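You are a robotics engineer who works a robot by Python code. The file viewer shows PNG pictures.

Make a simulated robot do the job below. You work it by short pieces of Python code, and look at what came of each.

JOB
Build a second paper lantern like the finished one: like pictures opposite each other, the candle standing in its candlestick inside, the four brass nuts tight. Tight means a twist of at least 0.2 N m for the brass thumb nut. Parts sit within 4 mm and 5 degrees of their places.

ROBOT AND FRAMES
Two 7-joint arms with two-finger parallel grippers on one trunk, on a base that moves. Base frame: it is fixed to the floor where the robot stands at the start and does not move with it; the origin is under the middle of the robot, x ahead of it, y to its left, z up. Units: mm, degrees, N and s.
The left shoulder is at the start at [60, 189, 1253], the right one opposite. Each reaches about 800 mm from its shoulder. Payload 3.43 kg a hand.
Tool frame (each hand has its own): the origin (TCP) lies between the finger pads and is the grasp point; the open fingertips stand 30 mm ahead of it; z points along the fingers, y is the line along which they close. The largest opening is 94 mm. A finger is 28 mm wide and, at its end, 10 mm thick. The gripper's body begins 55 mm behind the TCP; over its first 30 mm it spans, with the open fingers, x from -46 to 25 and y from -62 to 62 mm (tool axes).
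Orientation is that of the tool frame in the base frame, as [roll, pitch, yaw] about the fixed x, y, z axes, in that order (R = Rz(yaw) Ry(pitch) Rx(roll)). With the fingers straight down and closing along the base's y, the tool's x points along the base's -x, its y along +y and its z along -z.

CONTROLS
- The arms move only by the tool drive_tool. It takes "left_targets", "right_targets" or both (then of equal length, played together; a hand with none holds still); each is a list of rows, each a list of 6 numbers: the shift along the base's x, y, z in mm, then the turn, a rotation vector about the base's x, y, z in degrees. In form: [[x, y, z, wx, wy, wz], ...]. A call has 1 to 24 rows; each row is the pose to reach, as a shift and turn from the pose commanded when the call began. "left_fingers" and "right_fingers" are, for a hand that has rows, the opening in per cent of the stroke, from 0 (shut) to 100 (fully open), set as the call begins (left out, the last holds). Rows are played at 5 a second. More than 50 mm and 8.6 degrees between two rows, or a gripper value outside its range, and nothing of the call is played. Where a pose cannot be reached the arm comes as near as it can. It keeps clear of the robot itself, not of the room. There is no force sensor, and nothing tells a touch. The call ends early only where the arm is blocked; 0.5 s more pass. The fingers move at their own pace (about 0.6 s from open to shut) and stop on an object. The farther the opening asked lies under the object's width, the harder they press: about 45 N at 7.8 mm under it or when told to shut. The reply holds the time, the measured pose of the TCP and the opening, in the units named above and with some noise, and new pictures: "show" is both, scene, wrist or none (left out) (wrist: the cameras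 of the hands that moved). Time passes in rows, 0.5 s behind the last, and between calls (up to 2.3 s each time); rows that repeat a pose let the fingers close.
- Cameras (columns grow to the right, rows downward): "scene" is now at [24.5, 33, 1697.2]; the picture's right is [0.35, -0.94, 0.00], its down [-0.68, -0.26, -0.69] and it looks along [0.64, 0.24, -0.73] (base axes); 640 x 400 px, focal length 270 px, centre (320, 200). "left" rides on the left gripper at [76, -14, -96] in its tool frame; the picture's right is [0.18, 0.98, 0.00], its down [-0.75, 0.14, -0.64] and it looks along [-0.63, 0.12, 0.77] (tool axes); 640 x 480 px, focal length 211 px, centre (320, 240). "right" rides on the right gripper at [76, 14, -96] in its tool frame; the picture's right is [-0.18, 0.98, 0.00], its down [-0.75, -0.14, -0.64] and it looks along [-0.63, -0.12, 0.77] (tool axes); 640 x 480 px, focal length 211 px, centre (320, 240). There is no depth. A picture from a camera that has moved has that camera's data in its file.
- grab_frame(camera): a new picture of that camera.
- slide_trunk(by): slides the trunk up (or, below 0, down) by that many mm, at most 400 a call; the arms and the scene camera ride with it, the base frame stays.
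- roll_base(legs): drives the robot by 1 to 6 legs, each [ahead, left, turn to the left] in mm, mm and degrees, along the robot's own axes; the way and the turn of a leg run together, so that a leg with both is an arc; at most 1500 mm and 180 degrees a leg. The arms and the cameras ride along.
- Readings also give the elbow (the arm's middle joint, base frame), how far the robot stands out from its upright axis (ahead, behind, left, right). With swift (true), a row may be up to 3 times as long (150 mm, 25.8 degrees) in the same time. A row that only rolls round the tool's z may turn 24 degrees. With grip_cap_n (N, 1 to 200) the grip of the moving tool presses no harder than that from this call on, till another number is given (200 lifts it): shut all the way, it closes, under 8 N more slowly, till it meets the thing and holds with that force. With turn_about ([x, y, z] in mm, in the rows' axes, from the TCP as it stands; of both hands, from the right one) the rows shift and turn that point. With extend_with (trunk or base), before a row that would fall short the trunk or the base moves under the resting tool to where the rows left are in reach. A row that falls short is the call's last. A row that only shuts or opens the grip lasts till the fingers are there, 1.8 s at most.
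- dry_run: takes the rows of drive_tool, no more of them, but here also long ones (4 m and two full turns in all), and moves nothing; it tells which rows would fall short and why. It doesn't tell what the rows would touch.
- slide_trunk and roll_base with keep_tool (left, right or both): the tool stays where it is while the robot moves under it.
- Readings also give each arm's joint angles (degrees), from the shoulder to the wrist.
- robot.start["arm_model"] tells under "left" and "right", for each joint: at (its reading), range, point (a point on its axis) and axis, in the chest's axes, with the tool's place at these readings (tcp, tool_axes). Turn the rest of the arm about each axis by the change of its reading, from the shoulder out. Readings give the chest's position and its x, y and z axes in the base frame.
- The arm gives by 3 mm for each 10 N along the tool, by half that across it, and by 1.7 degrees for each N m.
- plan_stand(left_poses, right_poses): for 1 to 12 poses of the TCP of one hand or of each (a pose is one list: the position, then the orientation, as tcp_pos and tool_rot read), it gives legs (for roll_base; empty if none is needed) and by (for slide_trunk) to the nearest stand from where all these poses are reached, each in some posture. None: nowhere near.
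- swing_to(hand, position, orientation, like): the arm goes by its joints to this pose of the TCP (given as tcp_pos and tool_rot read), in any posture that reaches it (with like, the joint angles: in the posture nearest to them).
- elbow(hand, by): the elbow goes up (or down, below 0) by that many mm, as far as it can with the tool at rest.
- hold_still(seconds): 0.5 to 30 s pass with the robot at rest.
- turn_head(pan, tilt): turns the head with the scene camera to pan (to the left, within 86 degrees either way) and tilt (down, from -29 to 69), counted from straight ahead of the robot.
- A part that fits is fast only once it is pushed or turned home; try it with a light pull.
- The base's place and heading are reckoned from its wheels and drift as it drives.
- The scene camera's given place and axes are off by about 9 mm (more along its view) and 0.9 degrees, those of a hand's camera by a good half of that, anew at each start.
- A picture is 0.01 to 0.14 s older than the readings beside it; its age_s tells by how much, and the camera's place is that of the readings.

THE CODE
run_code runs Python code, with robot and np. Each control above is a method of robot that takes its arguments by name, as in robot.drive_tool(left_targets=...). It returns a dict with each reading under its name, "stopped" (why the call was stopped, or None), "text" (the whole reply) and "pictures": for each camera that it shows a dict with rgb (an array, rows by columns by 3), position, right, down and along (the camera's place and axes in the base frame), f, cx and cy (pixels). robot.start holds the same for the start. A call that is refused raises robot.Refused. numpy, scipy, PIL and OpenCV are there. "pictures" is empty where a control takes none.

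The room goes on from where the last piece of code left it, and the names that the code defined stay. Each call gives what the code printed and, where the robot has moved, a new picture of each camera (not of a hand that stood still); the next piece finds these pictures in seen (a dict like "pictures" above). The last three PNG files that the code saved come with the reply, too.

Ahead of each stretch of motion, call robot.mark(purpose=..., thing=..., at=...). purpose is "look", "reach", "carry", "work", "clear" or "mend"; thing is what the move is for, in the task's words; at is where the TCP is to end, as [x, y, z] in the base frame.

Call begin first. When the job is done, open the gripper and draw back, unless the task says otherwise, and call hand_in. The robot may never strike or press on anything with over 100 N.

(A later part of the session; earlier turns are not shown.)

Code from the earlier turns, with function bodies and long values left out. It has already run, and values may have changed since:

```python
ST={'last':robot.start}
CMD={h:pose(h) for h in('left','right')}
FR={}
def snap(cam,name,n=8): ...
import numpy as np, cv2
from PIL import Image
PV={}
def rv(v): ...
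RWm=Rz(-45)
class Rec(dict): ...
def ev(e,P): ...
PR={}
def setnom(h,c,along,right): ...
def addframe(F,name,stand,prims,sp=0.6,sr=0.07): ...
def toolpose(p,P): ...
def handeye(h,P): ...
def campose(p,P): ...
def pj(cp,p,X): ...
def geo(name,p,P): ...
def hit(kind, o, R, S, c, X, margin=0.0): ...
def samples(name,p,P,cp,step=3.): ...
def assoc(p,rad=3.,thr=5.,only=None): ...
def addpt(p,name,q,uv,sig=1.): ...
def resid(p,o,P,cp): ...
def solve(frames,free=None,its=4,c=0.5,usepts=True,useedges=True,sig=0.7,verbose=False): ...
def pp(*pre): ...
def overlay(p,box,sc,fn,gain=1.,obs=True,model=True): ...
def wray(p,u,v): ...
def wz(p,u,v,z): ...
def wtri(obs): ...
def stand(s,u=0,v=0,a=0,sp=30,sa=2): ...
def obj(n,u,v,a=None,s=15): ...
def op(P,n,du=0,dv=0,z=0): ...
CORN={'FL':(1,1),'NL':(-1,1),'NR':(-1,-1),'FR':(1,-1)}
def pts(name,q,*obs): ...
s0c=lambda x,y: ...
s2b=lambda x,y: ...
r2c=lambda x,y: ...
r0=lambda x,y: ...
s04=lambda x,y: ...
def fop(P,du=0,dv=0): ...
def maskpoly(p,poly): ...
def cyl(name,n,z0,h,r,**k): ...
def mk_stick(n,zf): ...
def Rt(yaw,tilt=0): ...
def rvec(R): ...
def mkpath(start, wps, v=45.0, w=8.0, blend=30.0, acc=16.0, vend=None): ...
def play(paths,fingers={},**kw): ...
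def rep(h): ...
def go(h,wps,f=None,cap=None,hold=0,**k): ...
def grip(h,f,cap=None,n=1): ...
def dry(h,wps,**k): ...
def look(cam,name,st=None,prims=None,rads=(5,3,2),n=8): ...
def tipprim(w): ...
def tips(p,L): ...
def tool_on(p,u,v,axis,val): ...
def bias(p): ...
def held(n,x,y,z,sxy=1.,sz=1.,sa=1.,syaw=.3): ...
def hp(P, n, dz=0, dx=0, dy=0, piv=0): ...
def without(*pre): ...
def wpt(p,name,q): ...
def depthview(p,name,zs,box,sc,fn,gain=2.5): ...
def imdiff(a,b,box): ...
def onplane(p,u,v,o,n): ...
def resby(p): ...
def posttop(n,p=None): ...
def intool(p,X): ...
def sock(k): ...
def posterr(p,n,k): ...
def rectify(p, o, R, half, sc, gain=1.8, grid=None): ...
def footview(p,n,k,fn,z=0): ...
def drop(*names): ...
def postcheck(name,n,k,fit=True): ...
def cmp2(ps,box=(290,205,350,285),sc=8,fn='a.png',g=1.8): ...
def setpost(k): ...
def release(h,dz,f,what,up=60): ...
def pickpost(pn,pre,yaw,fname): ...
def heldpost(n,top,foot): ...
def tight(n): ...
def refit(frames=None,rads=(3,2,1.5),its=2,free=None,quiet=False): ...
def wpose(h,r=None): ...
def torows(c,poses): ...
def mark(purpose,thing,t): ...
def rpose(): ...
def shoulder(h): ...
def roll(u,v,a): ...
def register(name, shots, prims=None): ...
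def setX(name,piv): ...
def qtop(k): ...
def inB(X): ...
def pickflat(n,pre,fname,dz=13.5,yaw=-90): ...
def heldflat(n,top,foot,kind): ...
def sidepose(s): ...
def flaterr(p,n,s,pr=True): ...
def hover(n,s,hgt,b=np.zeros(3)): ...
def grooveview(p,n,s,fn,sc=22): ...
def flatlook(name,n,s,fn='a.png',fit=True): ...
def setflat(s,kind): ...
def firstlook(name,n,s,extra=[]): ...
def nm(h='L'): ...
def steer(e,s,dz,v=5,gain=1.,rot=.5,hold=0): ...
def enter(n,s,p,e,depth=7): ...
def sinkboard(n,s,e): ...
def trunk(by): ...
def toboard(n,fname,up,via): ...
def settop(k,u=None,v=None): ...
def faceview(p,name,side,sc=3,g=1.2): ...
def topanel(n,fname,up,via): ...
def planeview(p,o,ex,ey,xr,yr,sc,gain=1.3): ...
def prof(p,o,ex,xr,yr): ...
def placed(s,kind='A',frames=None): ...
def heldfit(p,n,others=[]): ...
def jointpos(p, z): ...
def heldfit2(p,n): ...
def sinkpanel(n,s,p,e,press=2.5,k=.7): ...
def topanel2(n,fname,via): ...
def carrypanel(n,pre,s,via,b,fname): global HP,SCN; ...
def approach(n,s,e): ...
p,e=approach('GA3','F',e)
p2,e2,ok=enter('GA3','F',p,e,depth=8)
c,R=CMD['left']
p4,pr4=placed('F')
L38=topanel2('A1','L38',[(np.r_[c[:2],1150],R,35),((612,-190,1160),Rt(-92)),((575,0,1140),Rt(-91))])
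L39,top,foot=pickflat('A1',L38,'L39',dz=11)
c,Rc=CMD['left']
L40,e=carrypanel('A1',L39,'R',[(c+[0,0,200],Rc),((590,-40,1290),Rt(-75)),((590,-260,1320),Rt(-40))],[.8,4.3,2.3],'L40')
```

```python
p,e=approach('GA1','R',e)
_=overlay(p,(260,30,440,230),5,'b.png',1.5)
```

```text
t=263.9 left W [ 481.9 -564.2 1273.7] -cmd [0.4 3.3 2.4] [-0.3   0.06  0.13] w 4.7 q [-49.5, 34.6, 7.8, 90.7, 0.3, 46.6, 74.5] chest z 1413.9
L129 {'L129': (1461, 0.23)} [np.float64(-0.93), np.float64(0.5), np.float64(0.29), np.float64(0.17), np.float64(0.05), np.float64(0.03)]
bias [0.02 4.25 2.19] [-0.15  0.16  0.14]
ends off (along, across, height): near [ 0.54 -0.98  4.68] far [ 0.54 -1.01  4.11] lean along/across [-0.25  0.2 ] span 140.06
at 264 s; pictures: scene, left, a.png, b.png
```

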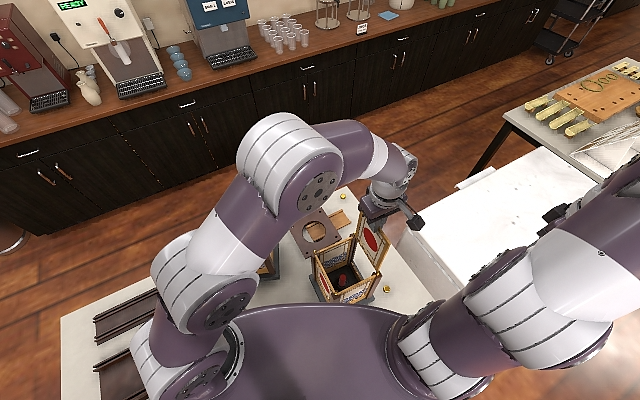

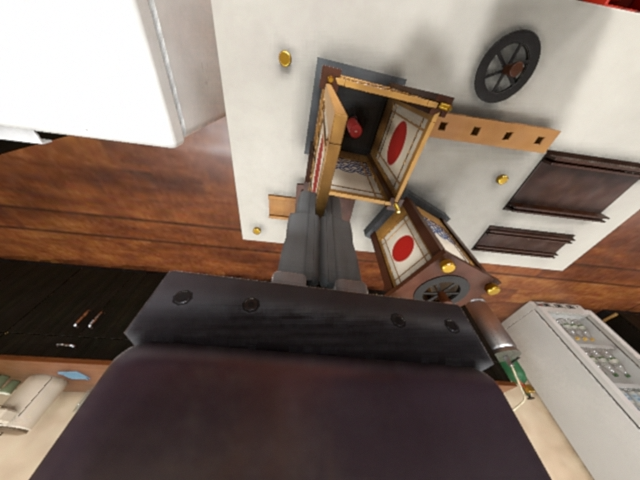

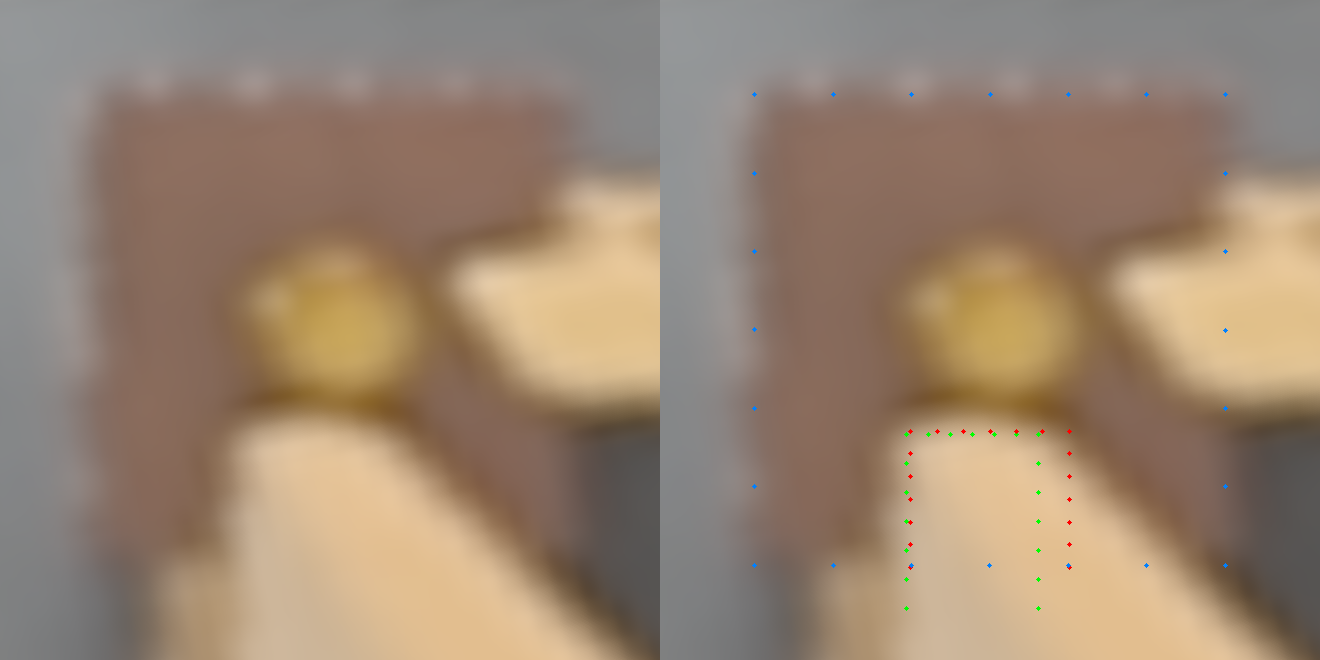

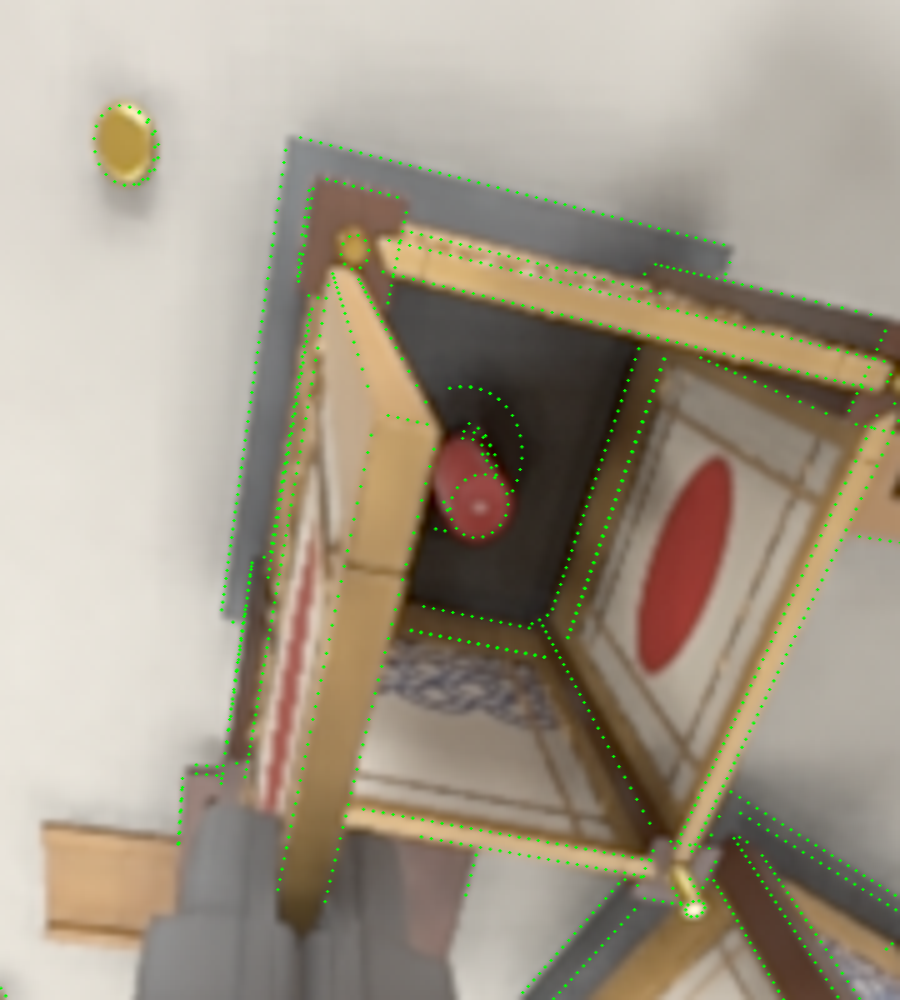

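```python
e[:,0]+=.3
steer(e,'R',-1.8,v=2,gain=.65);p,e=flatlook(nm(),'GA1','R')
if np.abs(e[:,1]).max()<.8 and -.9<e[0,0]<.5:
    p2,e2,ok=enter('GA1','R',p,e,depth=8);print(ok)
```

```text
t=264.6 left W [ 482.8 -563.4 1271.3] -cmd [0.7 3.5 1.8] [-0.3   0.06  0.12] w 4.7 q [-49.4, 34.6, 8.0, 90.9, 0.3, 46.2, 74.3] chest z 1413.9
L130 {'L130': (1462, 0.23)} [np.float64(-0.4), np.float64(0.54), np.float64(-0.06), np.float64(0.13), np.float64(0.07), np.float64(0.04)]
bias [0.03 4.67 2.25] [-0.13  0.15  0.12]
ends off (along, across, height): near [-0.07  0.2   2.93] far [-0.07  0.09  2.39] lean along/across [-0.24  0.19] span 140.18
t=265.8 left W [ 482.3 -563.2 1260.8] -cmd [0.3 3.8 1.7] [-0.3   0.06  0.09] w 4.7 q [-49.3, 35.4, 8.6, 90.9, 0.3, 44.8, 74.2] chest z 1413.9
L131 {'L131': (1453, 0.22)} [np.float64(0.32), np.float64(0.42), np.float64(0.33), np.float64(0.17), np.float64(0.0), np.float64(0.02)]
bias [0.98 5.01 2.49] [-0.14  0.16  0.08]
ends off (along, across, height): near [-0.98  0.58 -7.21] far [-0.98  0.36 -7.77] lean along/across [-0.24  0.2 ] span 140.31
z lag 0.24 slip x,z,ry [np.float64(-0.07), np.float64(-0.62), np.float64(0.03)]
True
at 266 s; pictures: scene, left, a.png, b.png
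```

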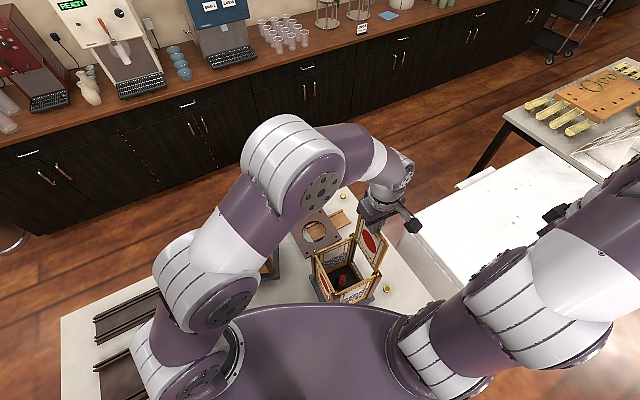

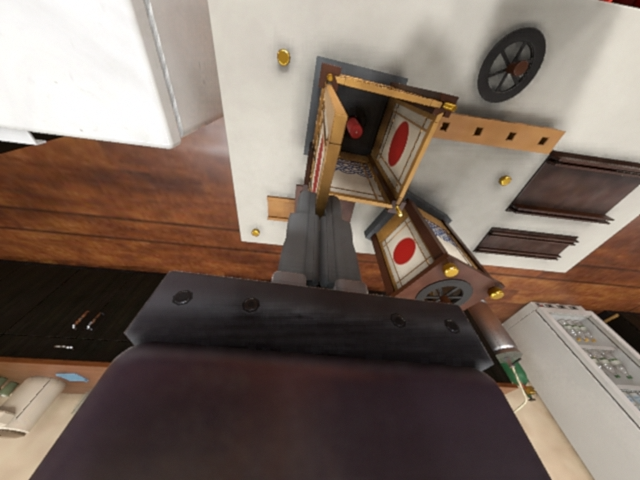

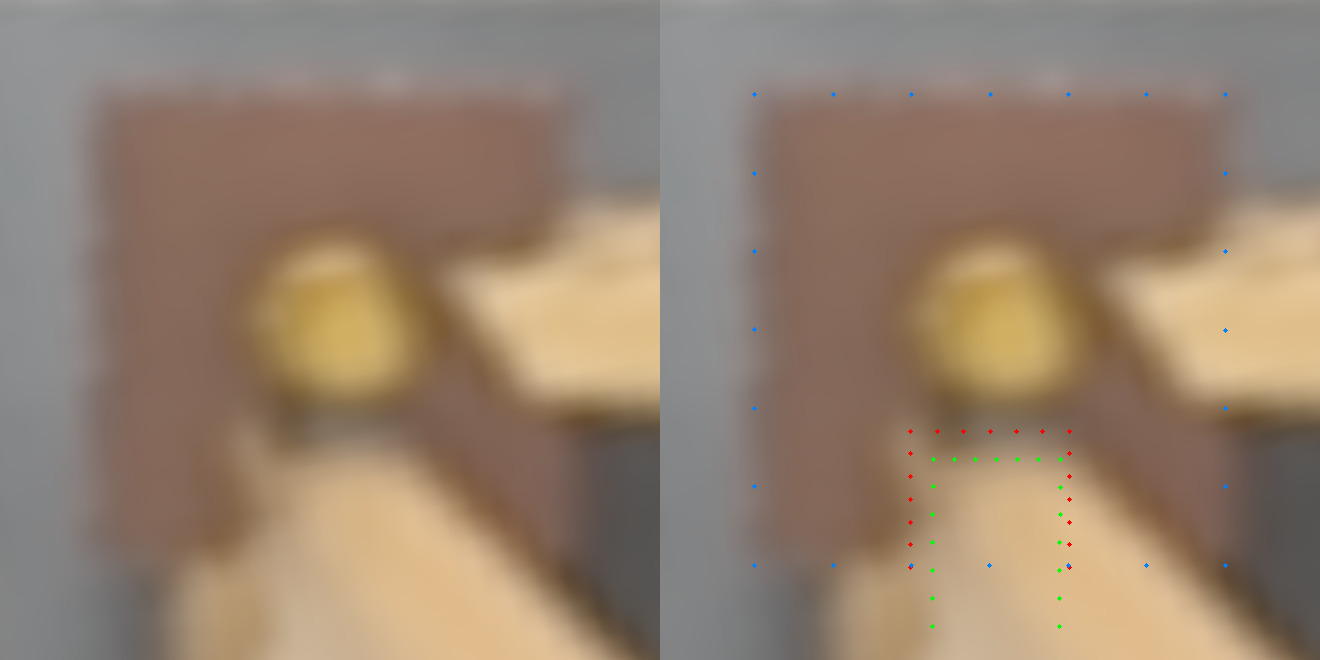

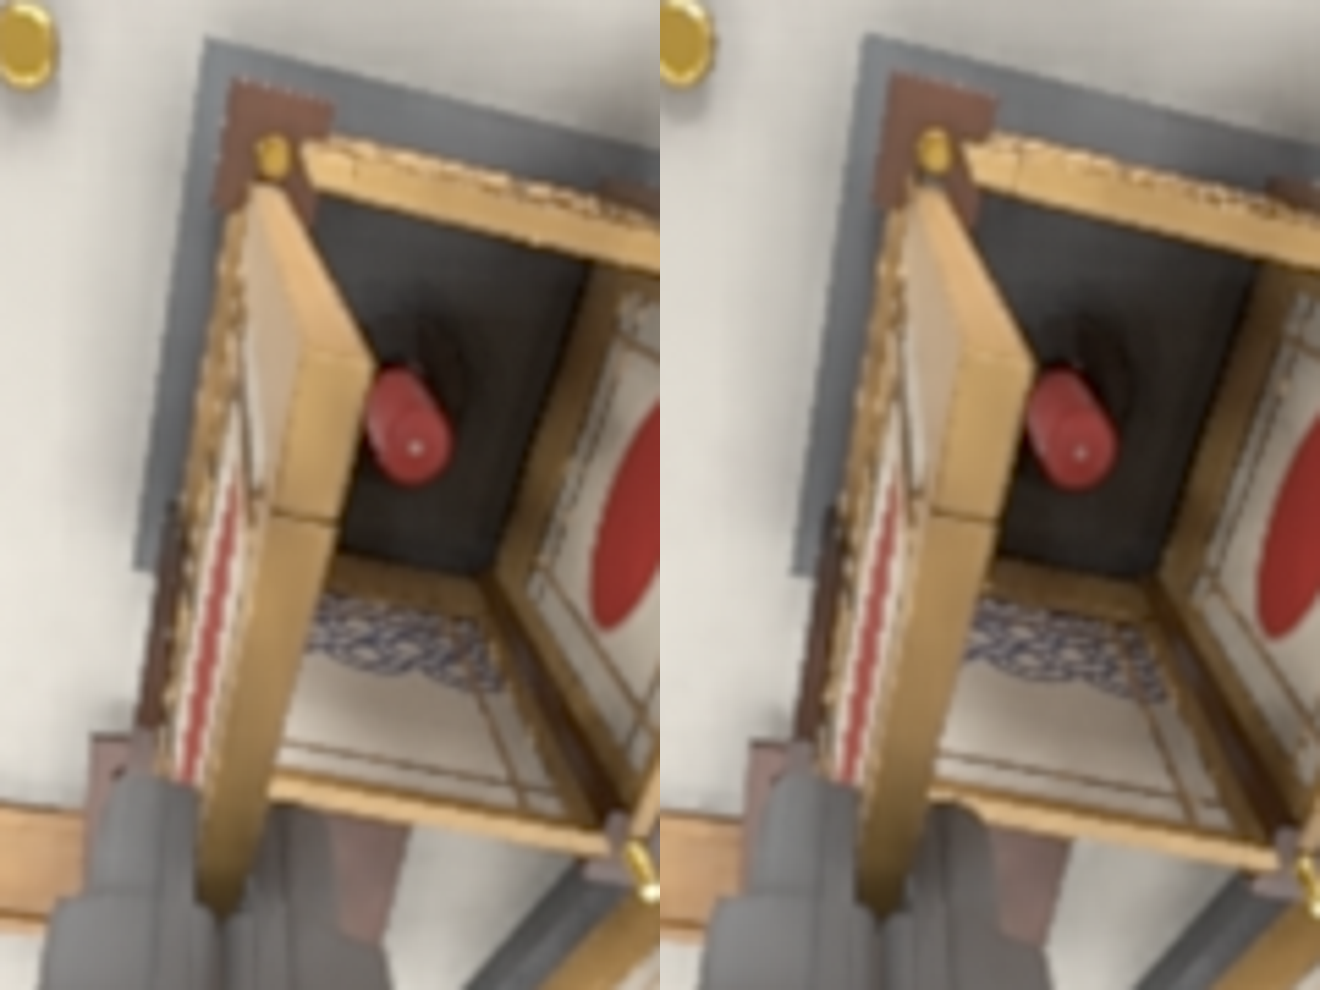

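```python
p3=sinkpanel('GA1','R',p2,e2,press=2.3)
c,R=CMD['left'];mark('clear','paper panel',c+[0,0,70])
grip('left',30,n=2)
p4,pr4=placed('R');PR['ZAR.box']['wt']=.3;LR4=p4
_=overlay(p4,(200,20,560,300),3.4,'b.png',1.5);_=overlay(pr4,(380,100,600,280),5.5,'a.png',1.4,model=False)
```

```text
t=268.6 left W [ 482.3 -564.  1076.3] -cmd [1.5 3.6 2.2] [-0.35 -0.07  0.09] w 4.7 q [-49.7, 57.1, 16.6, 80.7, -0.4, 25.2, 75.3] chest z 1413.9
L132 {'L132': (1360, 0.24)} [np.float64(-0.58), np.float64(0.53), np.float64(0.04), np.float64(0.01), np.float64(0.02), np.float64(0.02)]
bias [0.34 4.82 2.52] [-0.31 -0.04  0.07]
top of panel vs post tops [-2.41, -2.11]
ends off (along, across, height): near [  -0.51   -0.48 -192.57] far [  -0.51   -0.72 -192.27] lean along/across [0.14 0.22] span 140.31
t=269.4 left W [ 482.2 -564.2 1076.3] -cmd [1.4 3.4 2.2] [-0.24  0.02  0.09] w 29.8 q [-49.7, 57.2, 16.5, 80.5, -0.4, 25.4, 75.2] chest z 1413.9
L133 {'L133': (1430, 0.26)} [np.float64(-0.55), np.float64(0.64), np.float64(0.19), np.float64(-0.02), np.float64(-0.02), np.float64(0.01)]
L134 {'L134': (1146, 0.16)} [np.float64(0.22), np.float64(0.63), np.float64(-0.14), np.float64(-0.03), np.float64(0.02), np.float64(-0.02)]
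ZAR.a=0.45(0.33)  ZAR.c=0.65(0.12)  ZAR.z=-0.30(0.64)
bias [0.31 4.56 2.55] [-0.22 -0.02  0.06]
at 269 s; pictures: scene, left, b.png, a.png
```

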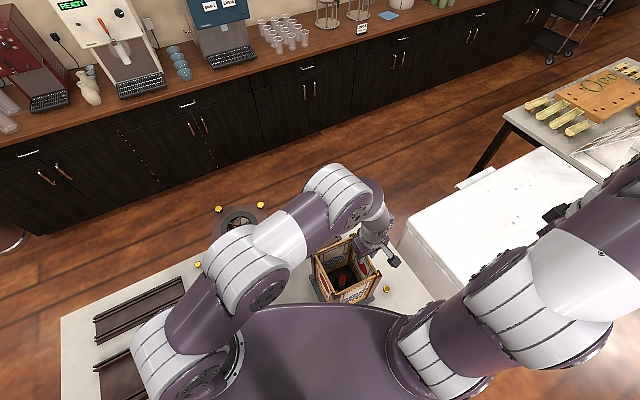

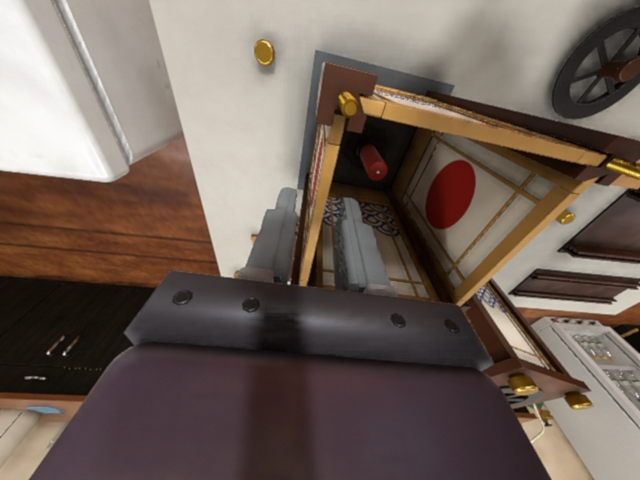

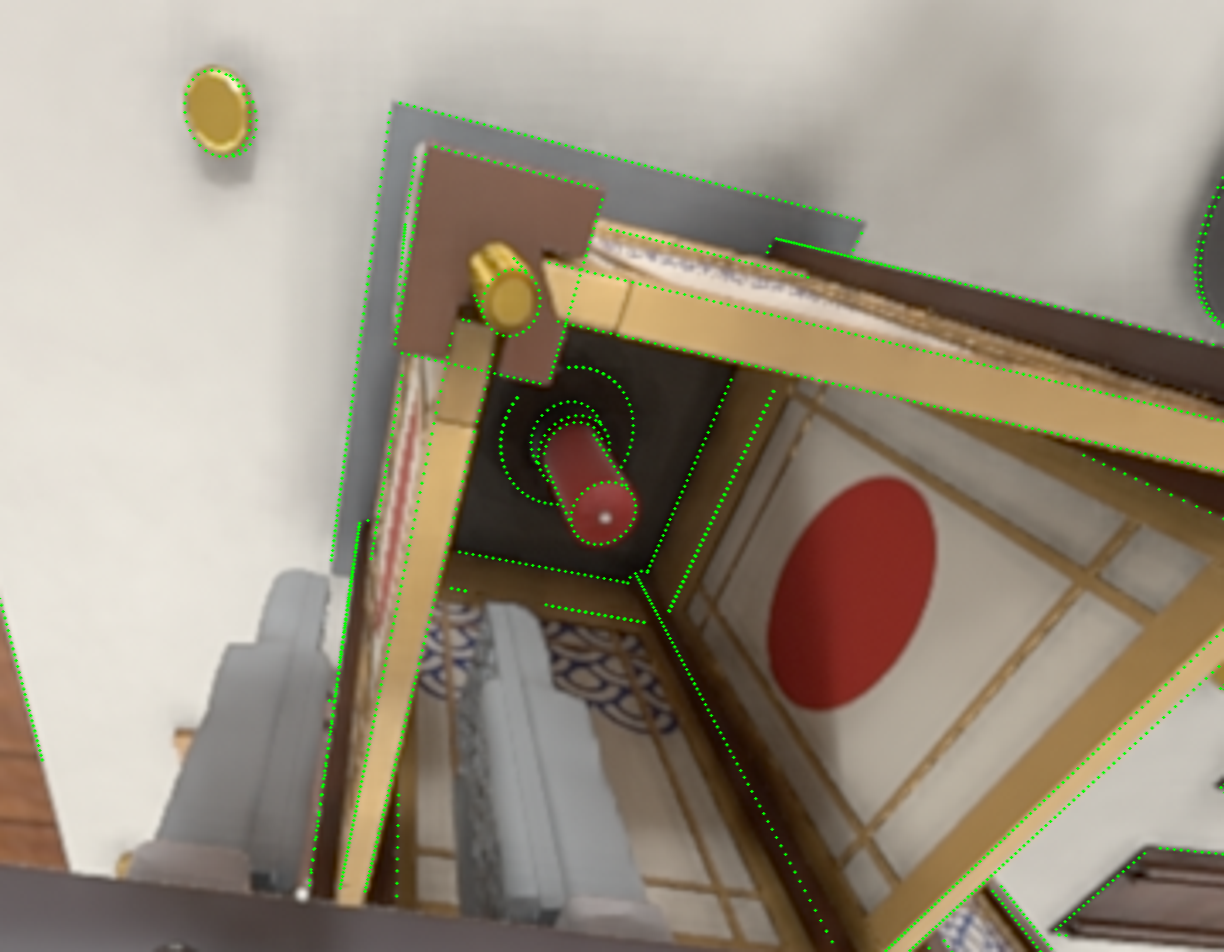

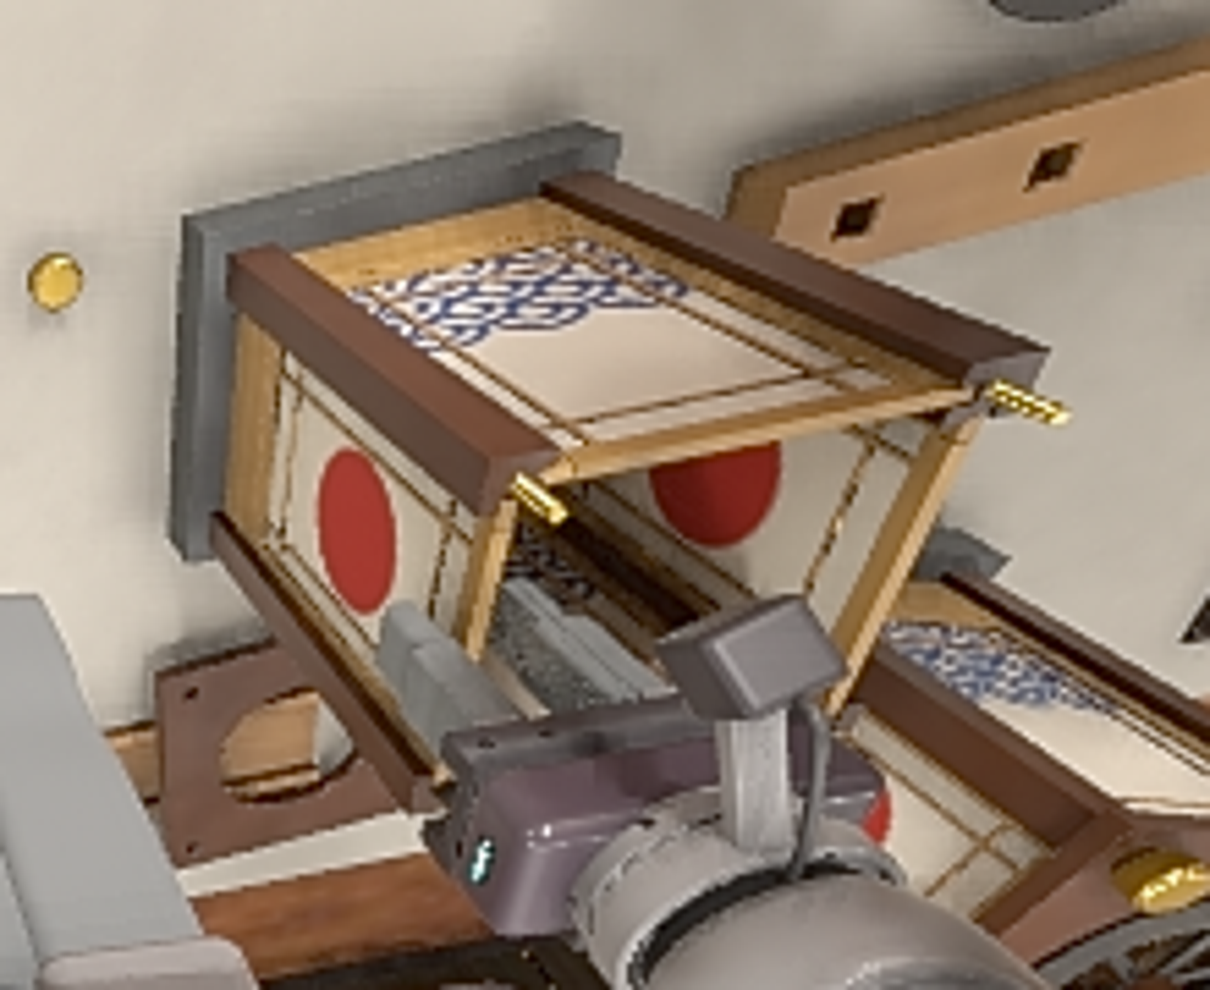

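```python
pp('F.')
fs=[FR[k] for k in('L126','L127','L115','L124','L37','L121','L134','L116')]
refit(fs,rads=(2,1.5),free=lambda m:m.startswith('F.'));pp('F.')
_=overlay(FR['L127'],(350,70,530,260),6,'a.png',1.6,model=False);_=overlay(FR['L127'],(350,70,530,260),6,'b.png',1.6)
```

```text
F.u=749.55(0.29)  F.v=-523.93(0.28)  F.a=-1.41(0.06)  F.s=88.02(0.07)  F.z=7.08(0.14)  F.h=11.47(0.07)  F.r=51.24(0.08)  F.k=5.01(0.10)  F.tu=-0.48(0.05)  F.tv=5.20(0.06)  F.p=69.97(0.12)
{'L126': (1546, 0.34), 'L127': (1597, 0.34), 'L115': (1285, 0.28), 'L124': (1212, 0.24), 'L37': (1180, 0.22), 'L121': (1869, 0.26), 'L134': (1149, 0.15), 'L116': (1067, 0.2)}
F.u=749.06(0.17)  F.v=-524.04(0.10)  F.a=-1.34(0.07)  F.s=88.02(0.06)  F.z=7.68(0.33)  F.h=11.46(0.15)  F.r=50.87(0.13)  F.k=4.31(0.12)  F.tu=-0.33(0.10)  F.tv=4.85(0.16)  F.p=70.04(0.13)
at 269 s; pictures: a.png, b.png
```

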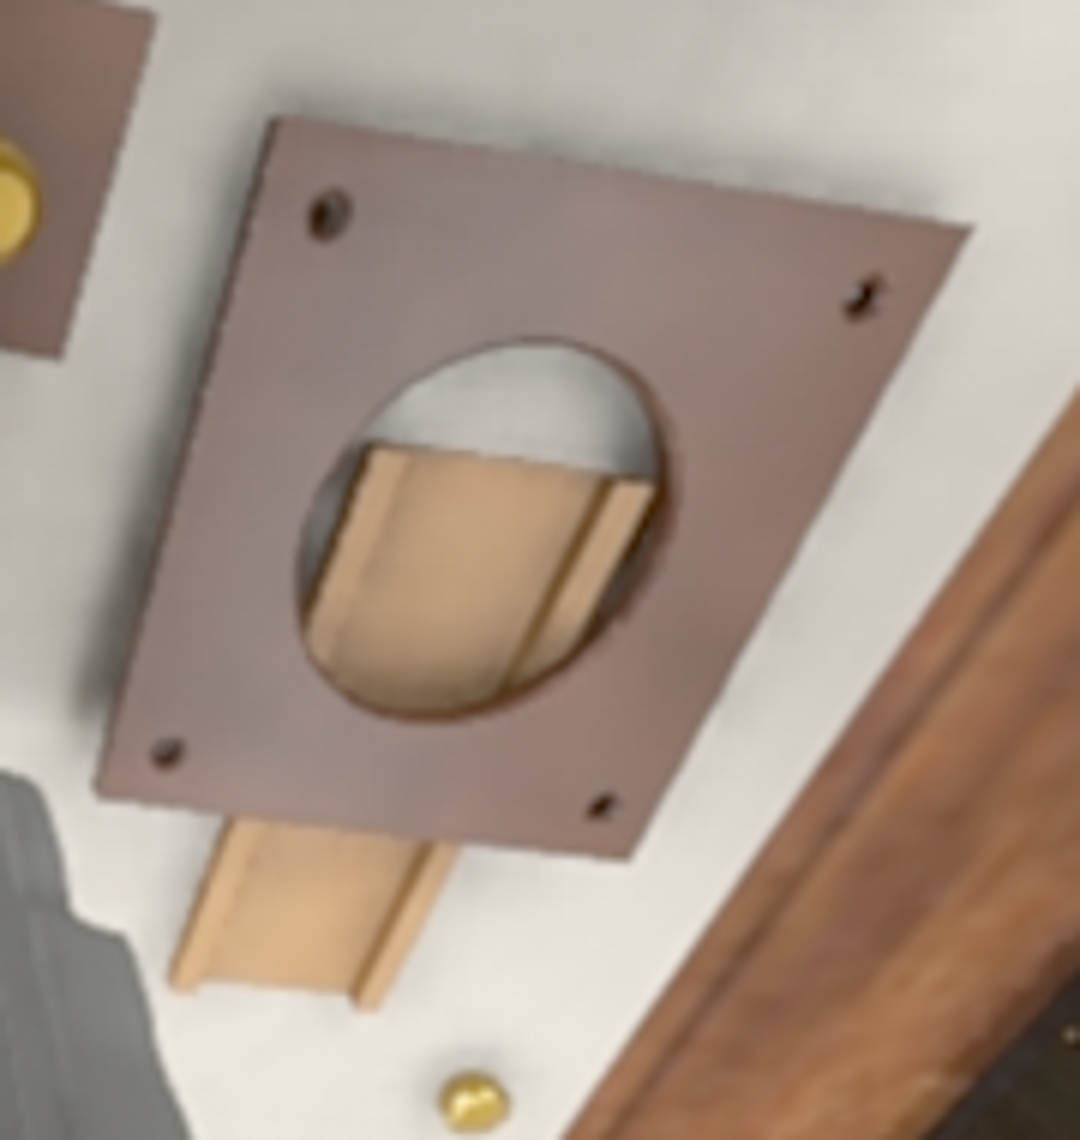

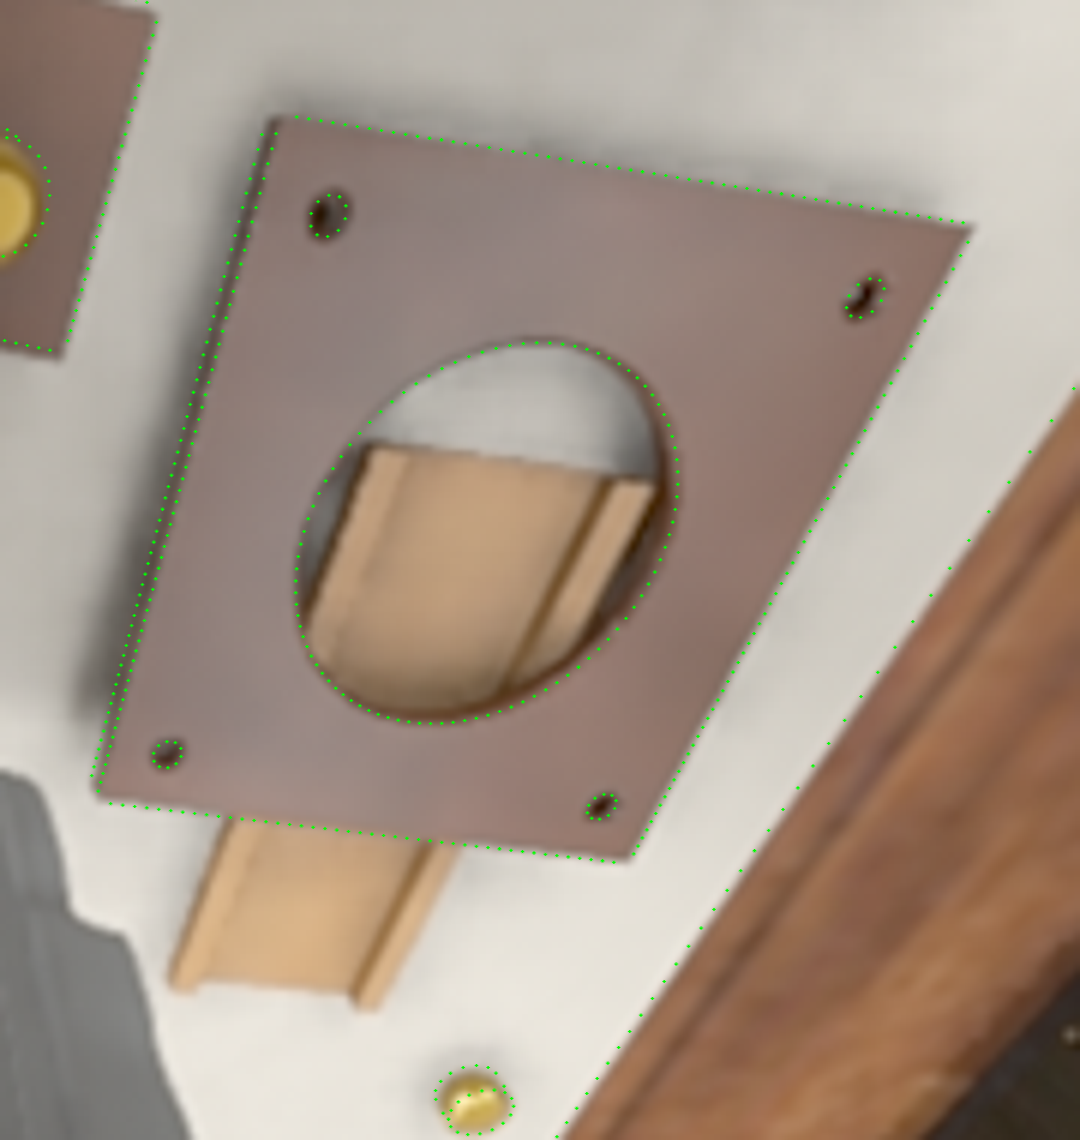

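```python
AM=robot.start['arm_model'];print(AM['left'])
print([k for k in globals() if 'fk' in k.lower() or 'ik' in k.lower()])
p=FR['L127']
for nme,uv in dict(endL=(350+368/6,70+445/6),endR=(350+655/6,70+483/6),tipL=(350+168/6,70+988/6),tipR=(350+380/6,70+1008/6)).items(): print(nme,wz(p,*uv,801.4+8))
```

```text
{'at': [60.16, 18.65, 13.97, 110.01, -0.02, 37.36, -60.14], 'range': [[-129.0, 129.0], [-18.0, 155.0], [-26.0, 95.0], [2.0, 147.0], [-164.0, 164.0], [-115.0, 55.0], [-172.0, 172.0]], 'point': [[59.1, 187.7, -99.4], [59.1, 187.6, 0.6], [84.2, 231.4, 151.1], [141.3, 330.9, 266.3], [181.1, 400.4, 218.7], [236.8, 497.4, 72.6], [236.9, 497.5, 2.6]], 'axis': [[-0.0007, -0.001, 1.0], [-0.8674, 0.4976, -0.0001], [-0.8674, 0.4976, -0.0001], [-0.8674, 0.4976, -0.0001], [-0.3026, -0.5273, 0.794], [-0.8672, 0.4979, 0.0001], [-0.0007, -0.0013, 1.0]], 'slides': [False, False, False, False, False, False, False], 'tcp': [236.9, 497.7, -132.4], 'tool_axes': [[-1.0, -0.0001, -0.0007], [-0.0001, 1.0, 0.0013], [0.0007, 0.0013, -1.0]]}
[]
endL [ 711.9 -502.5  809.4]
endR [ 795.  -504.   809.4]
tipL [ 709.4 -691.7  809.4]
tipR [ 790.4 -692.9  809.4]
at 269 s; pictures: none, as the robot has not moved
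```

```python
def fk(h,q):
    m=AM[h];pts=[np.array(x) for x in m['point']]+[np.array(m['tcp'])];ax=[np.array(x)/np.linalg.norm(x) for x in m['axis']];T=np.array(m['tool_axes']).T
    for i in range(7):
        Q=rv(ax[i]*(q[i]-m['at'][i]))
        for j in range(i+1,8): pts[j]=pts[i]+Q@(pts[j]-pts[i])
        for j in range(i+1,7): ax[j]=Q@ax[j]
        T=Q@T
    return np.array(pts),T,ax
def chestW(r=None):
    r=r or ST['last'];A,b=ST['X'];return A@RWm@np.array(r['chest position'])+b,A@RWm@np.array(r['chest axes']).T
def armW(h,r=None):
    r=r or ST['last'];c,C=chestW(r);P,T,ax=fk(h,r[h+'_joint angles']);return c+P@C.T,C@T
P,T=armW('left');print(P.round(),wpose('left')[0].round(1))
pr=look('right','tmpR',prims=without('A','E','R'),rads=(3,1.5));drop('tmpR')
im=overlay(pr,(320,100,640,480),3,None,1.5,model=False);cp=campose(pr,PV)
for X,rad in [(P[5],50),(P[6],42),(P[5]*.7+P[3]*.3,45),(P[5]*.4+P[3]*.6,45)]:
    d=X-cp[0];d/=np.linalg.norm(d);a=np.cross(d,[0,0,1.]);a/=np.linalg.norm(a);b=np.cross(d,a)
    uv,z=pj(cp,pr,np.array([X+rad*(np.cos(t)*a+np.sin(t)*b) for t in np.linspace(0,6.28,80)]))
    for q in (uv-[320,100])*3: cv2.circle(im,(int(q[0]),int(q[1])),2,(0,255,0),-1)
Image.fromarray(im).save('a.png')
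s=snap('scene','tmpS',4);_=overlay(s,(140,120,440,400),3.6,'b.png',1.3,model=False)
```

```text
[[ 399. -128. 1315.]
 [ 399. -128. 1415.]
 [ 423. -259. 1501.]
 [ 452. -419. 1511.]
 [ 465. -486. 1448.]
 [ 479. -565. 1283.]
 [ 480. -565. 1213.]
 [ 480. -565. 1078.]] [ 482.2 -564.2 1076.3]
tmpR {'tmpR': (1143, 0.15)} [np.float64(0.22), np.float64(0.55), np.float64(-0.21), np.float64(-0.02), np.float64(0.02), np.float64(-0.02)]
at 269 s; pictures: a.png, b.png
```

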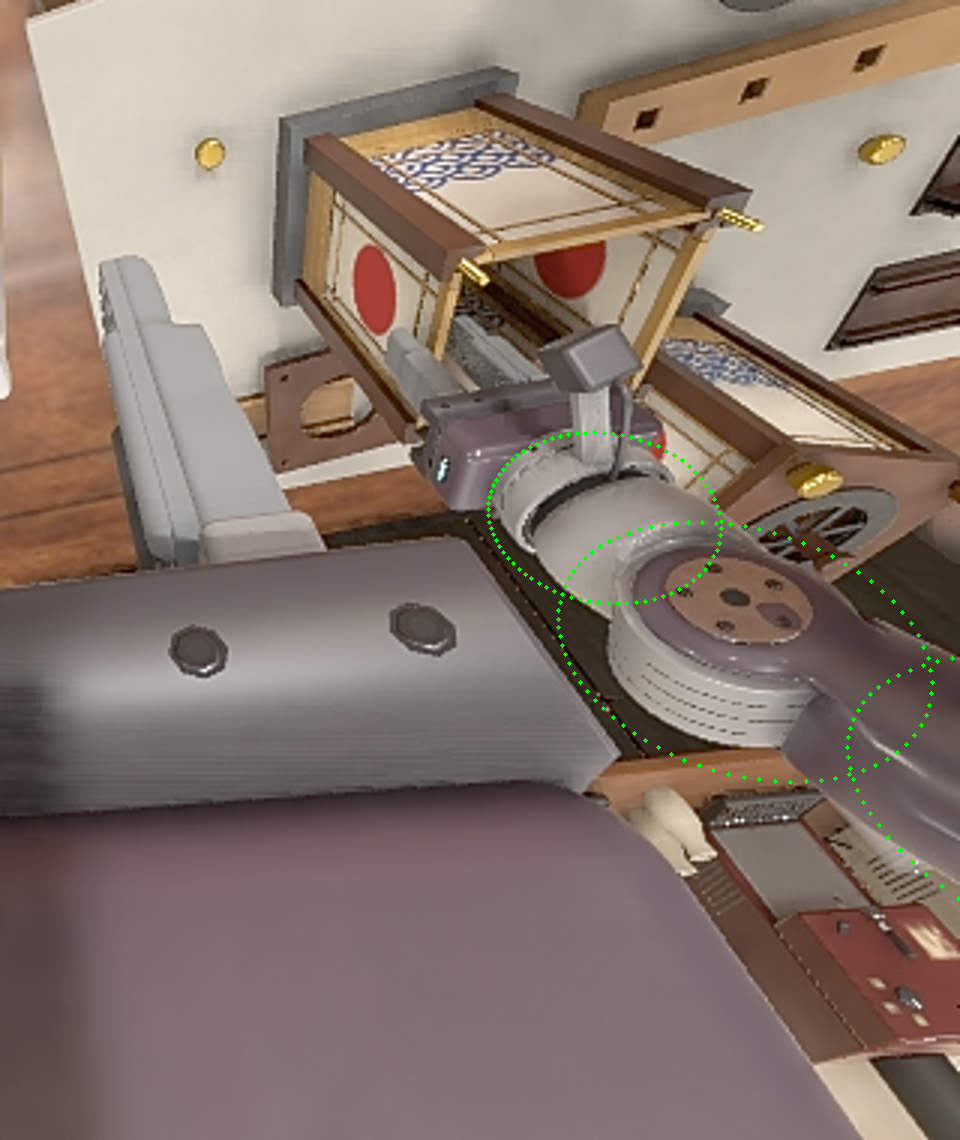

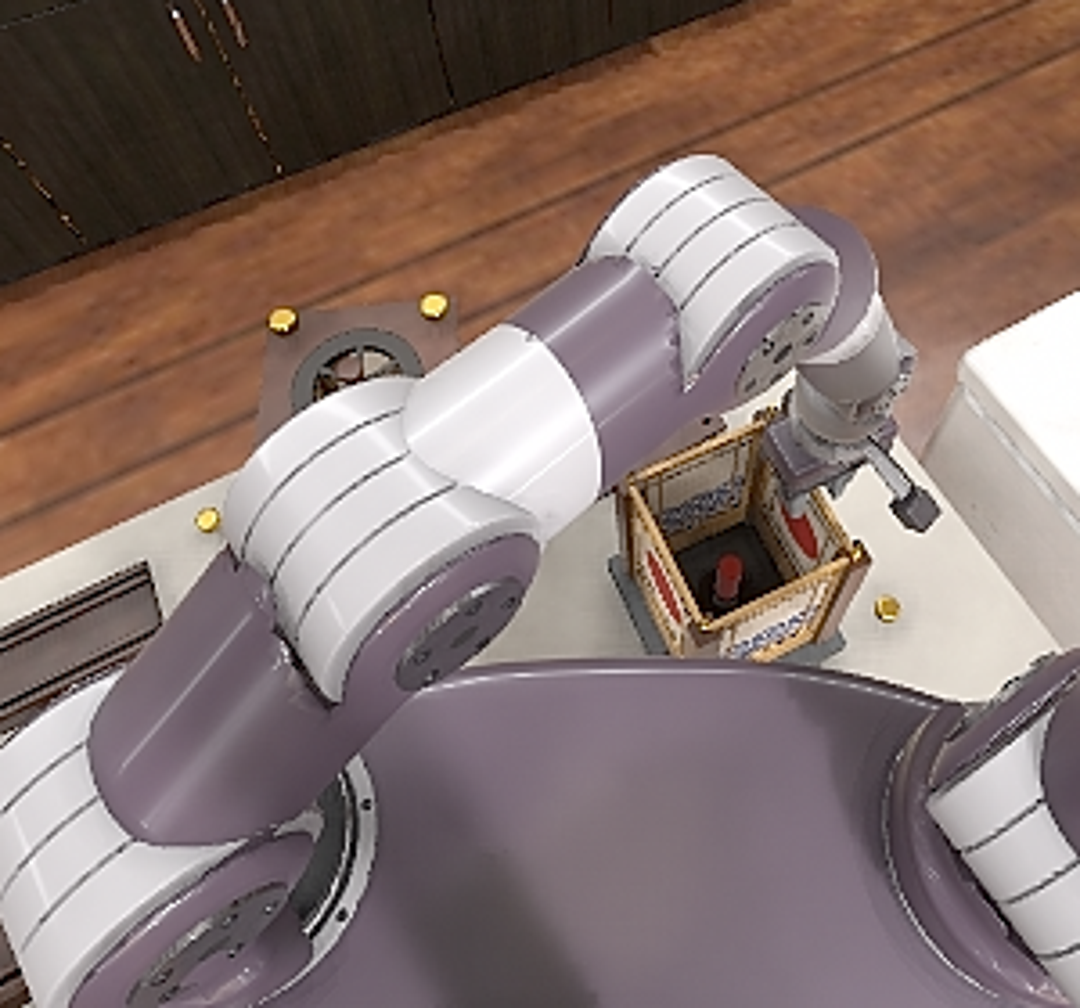

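```python
from scipy.optimize import least_squares
def ikW(h,t,R,c,C,j3,q0=None):
    tc=C.T@(t-c);Rc=C.T@R;rg=np.array(AM[h]['range']);q0=np.array(q0 if q0 is not None else ST['last'][h+'_joint angles'],float)
    def f(q):
        P,T,ax=fk(h,q);return np.r_[P[-1]-tc,rvec(T@Rc.T)*3,(q[2]-j3)*.05]
    best=None
    for d7 in(0,120,-120):
        x=q0.copy();x[6]+=d7;s=least_squares(f,np.clip(x,rg[:,0]+.1,rg[:,1]-.1),bounds=(rg[:,0],rg[:,1]))
        if best is None or s.cost<best.cost-1e-3: best=s
        if np.linalg.norm(s.fun[:6])<.5: break
    return best.x,np.linalg.norm(best.fun[:6])
def cloud(o,R,hs,z0,z1,st=8):
    g=np.arange(-hs,hs+.1,2*hs/round(2*hs/st));zs=np.linspace(z0,z1,max(int((z1-z0)/st),2));P=[]
    for z in zs:
        for a in g: P+=[(a,hs,z),(a,-hs,z),(hs,a,z),(-hs,a,z)]
    P+=[(a,b,z1) for a in g for b in g];return o*[1,1,0]+np.array(P)@R.T
def obst(top=False):
    oB,RB=op(PV,'B');oM,RM=op(PV,'M')
    own=np.vstack([cloud(oB,RB,92,802,835),cloud(oB,RB,88 if top else 81,835,1078 if top else 1066)]+[cloud(oB+RB@[70*a,70*b,0],RB,12 if top else 3,1066,1100 if top else 1088,4) for a,b in CORN.values()])
    mod=np.vstack([cloud(oM,RM,92,802,835),cloud(oM,RM,88,835,1079),cloud(oM,RM,11,1079,1112)]+[cloud(oM+RM@[70*a,70*b,0],RM,12,1079,1094,6) for a,b in CORN.values()])
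    return dict(own=own,model=mod)
def segd(X,a,b):
    d=b-a;s=np.clip((X-a)@d/(d@d),0,1);return np.linalg.norm(X-a-s[:,None]*d,axis=1).min()
def boxd(X,t,R,lo,hi):
    Y=(X-t)@R;return np.linalg.norm(np.maximum(np.maximum(lo-Y,Y-hi),0),axis=1).min()
def clear(h,q,c,C,OB):
    P,T,ax=fk(h,q);P=c+P@C.T;T=C@T;t=P[-1];sg=-1 if h=='left' else 1;out={}
    for k,X in OB.items():
        out[k]=dict(fore=segd(X,P[5],P[4])-43,upper=min(segd(X,P[4],P[3]),segd(X,P[3],P[2]))-52,wrist=segd(X,P[5],t-T[:,2]*110)-48,body=boxd(X,t,T,np.array([-46,-62,-110]),np.array([30,62,-55])),cam=boxd(X,t,T,np.array([30,sg*14-22,-130]),np.array([102,sg*14+22,-80])))
        out[k]={a:round(float(b)) for a,b in out[k].items()}
    return out
OB=obst();oF,RF=fop(PV);print(oF,RF)
c,C=chestW()
# near rim: tool y along frame x
Rg=RF@Rt(-90);tg=oF+RF@np.array([-69.5,0,0])+RF[:,2]*26.5;print(tg)
for cz in(1340,1310,1270):
    for j3 in(0,20,35):
        c2=np.r_[c[:2],cz];q,er=ikW('left',tg,Rg,c2,C,j3);print(cz,j3,q.round(),round(er,1),clear('left',q,c2,C,OB))
```

```text
[ 749.05861593 -524.03598242  809.05330839] [[ 0.99970438  0.02363161 -0.00571919]
 [-0.02306432  0.99615645  0.08450067]
 [ 0.0076941  -0.08434378  0.99640701]]
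[ 679.42760329 -520.19374434  834.92335448]
1340 0 [-24.  98.   0.  54.   7.  24. -44.] 0.0 {'own': {'fore': 50, 'upper': 76, 'wrist': 61, 'body': 46, 'cam': 69}, 'model': {'fore': 109, 'upper': 118, 'wrist': 120, 'body': 124, 'cam': 77}}
1340 20 [-24.  91.  20.  37.   6.  28. -43.] 0.0 {'own': {'fore': 47, 'upper': 67, 'wrist': 61, 'body': 46, 'cam': 69}, 'model': {'fore': 106, 'upper': 110, 'wrist': 120, 'body': 124, 'cam': 77}}
1340 35 [-24.  88.  35.  18.   5.  35. -42.] 0.0 {'own': {'fore': 38, 'upper': 53, 'wrist': 61, 'body': 46, 'cam': 69}, 'model': {'fore': 99, 'upper': 95, 'wrist': 120, 'body': 124, 'cam': 77}}
1310 0 [-24.  92.   0.  62.   7.  23. -45.] 0.0 {'own': {'fore': 52, 'upper': 79, 'wrist': 61, 'body': 46, 'cam': 69}, 'model': {'fore': 111, 'upper': 121, 'wrist': 120, 'body': 124, 'cam': 77}}
1310 20 [-24.  84.  20.  47.   6.  26. -44.] 0.0 {'own': {'fore': 49, 'upper': 72, 'wrist': 61, 'body': 46, 'cam': 69}, 'model': {'fore': 108, 'upper': 115, 'wrist': 120, 'body': 124, 'cam': 77}}
1310 35 [-24.  79.  35.  31.   5.  30. -43.] 0.0 {'own': {'fore': 44, 'upper': 62, 'wrist': 61, 'body': 46, 'cam': 69}, 'model': {'fore': 104, 'upper': 105, 'wrist': 120, 'body': 124, 'cam': 77}}
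1270 0 [-24.  84.   0.  70.   7.  22. -45.] 0.0 {'own': {'fore': 52, 'upper': 81, 'wrist': 61, 'body': 46, 'cam': 69}, 'model': {'fore': 111, 'upper': 123, 'wrist': 120, 'body': 124, 'cam': 77}}
1270 20 [-24.  76.  20.  56.   7.  25. -44.] 0.0 {'own': {'fore': 50, 'upper': 75, 'wrist': 61, 'body': 46, 'cam': 69}, 'model': {'fore': 109, 'upper': 117, 'wrist': 120, 'body': 124, 'cam': 77}}
1270 35 [-24.  70.  35.  42.   6.  28. -43.] 0.0 {'own': {'fore': 47, 'upper': 66, 'wrist': 61, 'body': 46, 'cam': 69}, 'model': {'fore': 106, 'upper': 109, 'wrist': 120, 'body': 124, 'cam': 77}}
at 269 s; pictures: none, as the robot has not moved
```

```python
cand=[]
X=np.array([[710,-692,812],[790,-693,812],[712,-503,808],[795,-504,808]])
for nme,p in FR.items():
    if 'R0' not in p or f'{nme}.n0' not in PV: continue
    try: cp=campose(p,PV)
    except Exception: continue
    uv,z=pj(cp,p,X);H,W=p['img'].shape[:2]
    if z.min()<20 or uv.min()<0 or uv[:,0].max()>W or uv[:,1].max()>(H if p['cam']=='scene' else 330): continue
    d=cp[0]-X[0];cand.append((round(float(np.linalg.norm(d))),round(float(np.degrees(np.arctan2(d[2],np.hypot(*d[:2]))))),nme,uv[0].round(),uv[1].round()))
cand.sort(key=lambda x:x[1])
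for c_ in cand[:25]: print(c_)
```

```text
(811, 26, 'R1', array([ 53., 263.]), array([ 56., 281.]))
(868, 28, 'L3', array([350., 323.]), array([370., 325.]))
(751, 29, 'R31', array([121., 277.]), array([143., 295.]))
(424, 31, 'R15', array([234., 303.]), array([251., 325.]))
(427, 32, 'R14', array([235., 301.]), array([251., 323.]))
(775, 32, 'R30', array([133., 263.]), array([153., 281.]))
(438, 33, 'R13', array([237., 294.]), array([253., 316.]))
(507, 36, 'L17', array([452., 263.]), array([489., 266.]))
(585, 39, 'L7', array([422., 265.]), array([452., 267.]))
(595, 40, 'L6', array([420., 261.]), array([450., 263.]))
(716, 40, 'R36', array([376., 272.]), array([379., 287.]))
(715, 40, 'L21r', array([376., 272.]), array([379., 287.]))
(715, 40, 'R103', array([376., 272.]), array([379., 287.]))
(604, 41, 'L5', array([417., 256.]), array([447., 259.]))
(551, 42, 'L114', array([437., 241.]), array([470., 244.]))
(550, 42, 'L115', array([437., 241.]), array([470., 244.]))
(550, 42, 'L117', array([437., 241.]), array([470., 244.]))
(1319, 43, 'S0', array([393., 192.]), array([384., 182.]))
(537, 43, 'L121', array([183., 224.]), array([193., 251.]))
(537, 43, 'L122', array([183., 224.]), array([193., 251.]))
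(664, 44, 'L8', array([396., 251.]), array([422., 254.]))
(569, 44, 'L16', array([432., 233.]), array([463., 236.]))
(579, 45, 'L14', array([431., 230.]), array([462., 233.]))
(576, 45, 'L15', array([431., 232.]), array([462., 235.]))
(561, 45, 'L102', array([190., 216.]), array([199., 243.]))
at 269 s; pictures: none, as the robot has not moved
```

```python
a=overlay(FR['R15'],(215,265,365,365),8,'a.png',1.6,model=False)
b=overlay(FR['L17'],(425,165,575,285),8,'b.png',1.6,model=False)
```

```text
at 269 s; pictures: a.png, b.png
```

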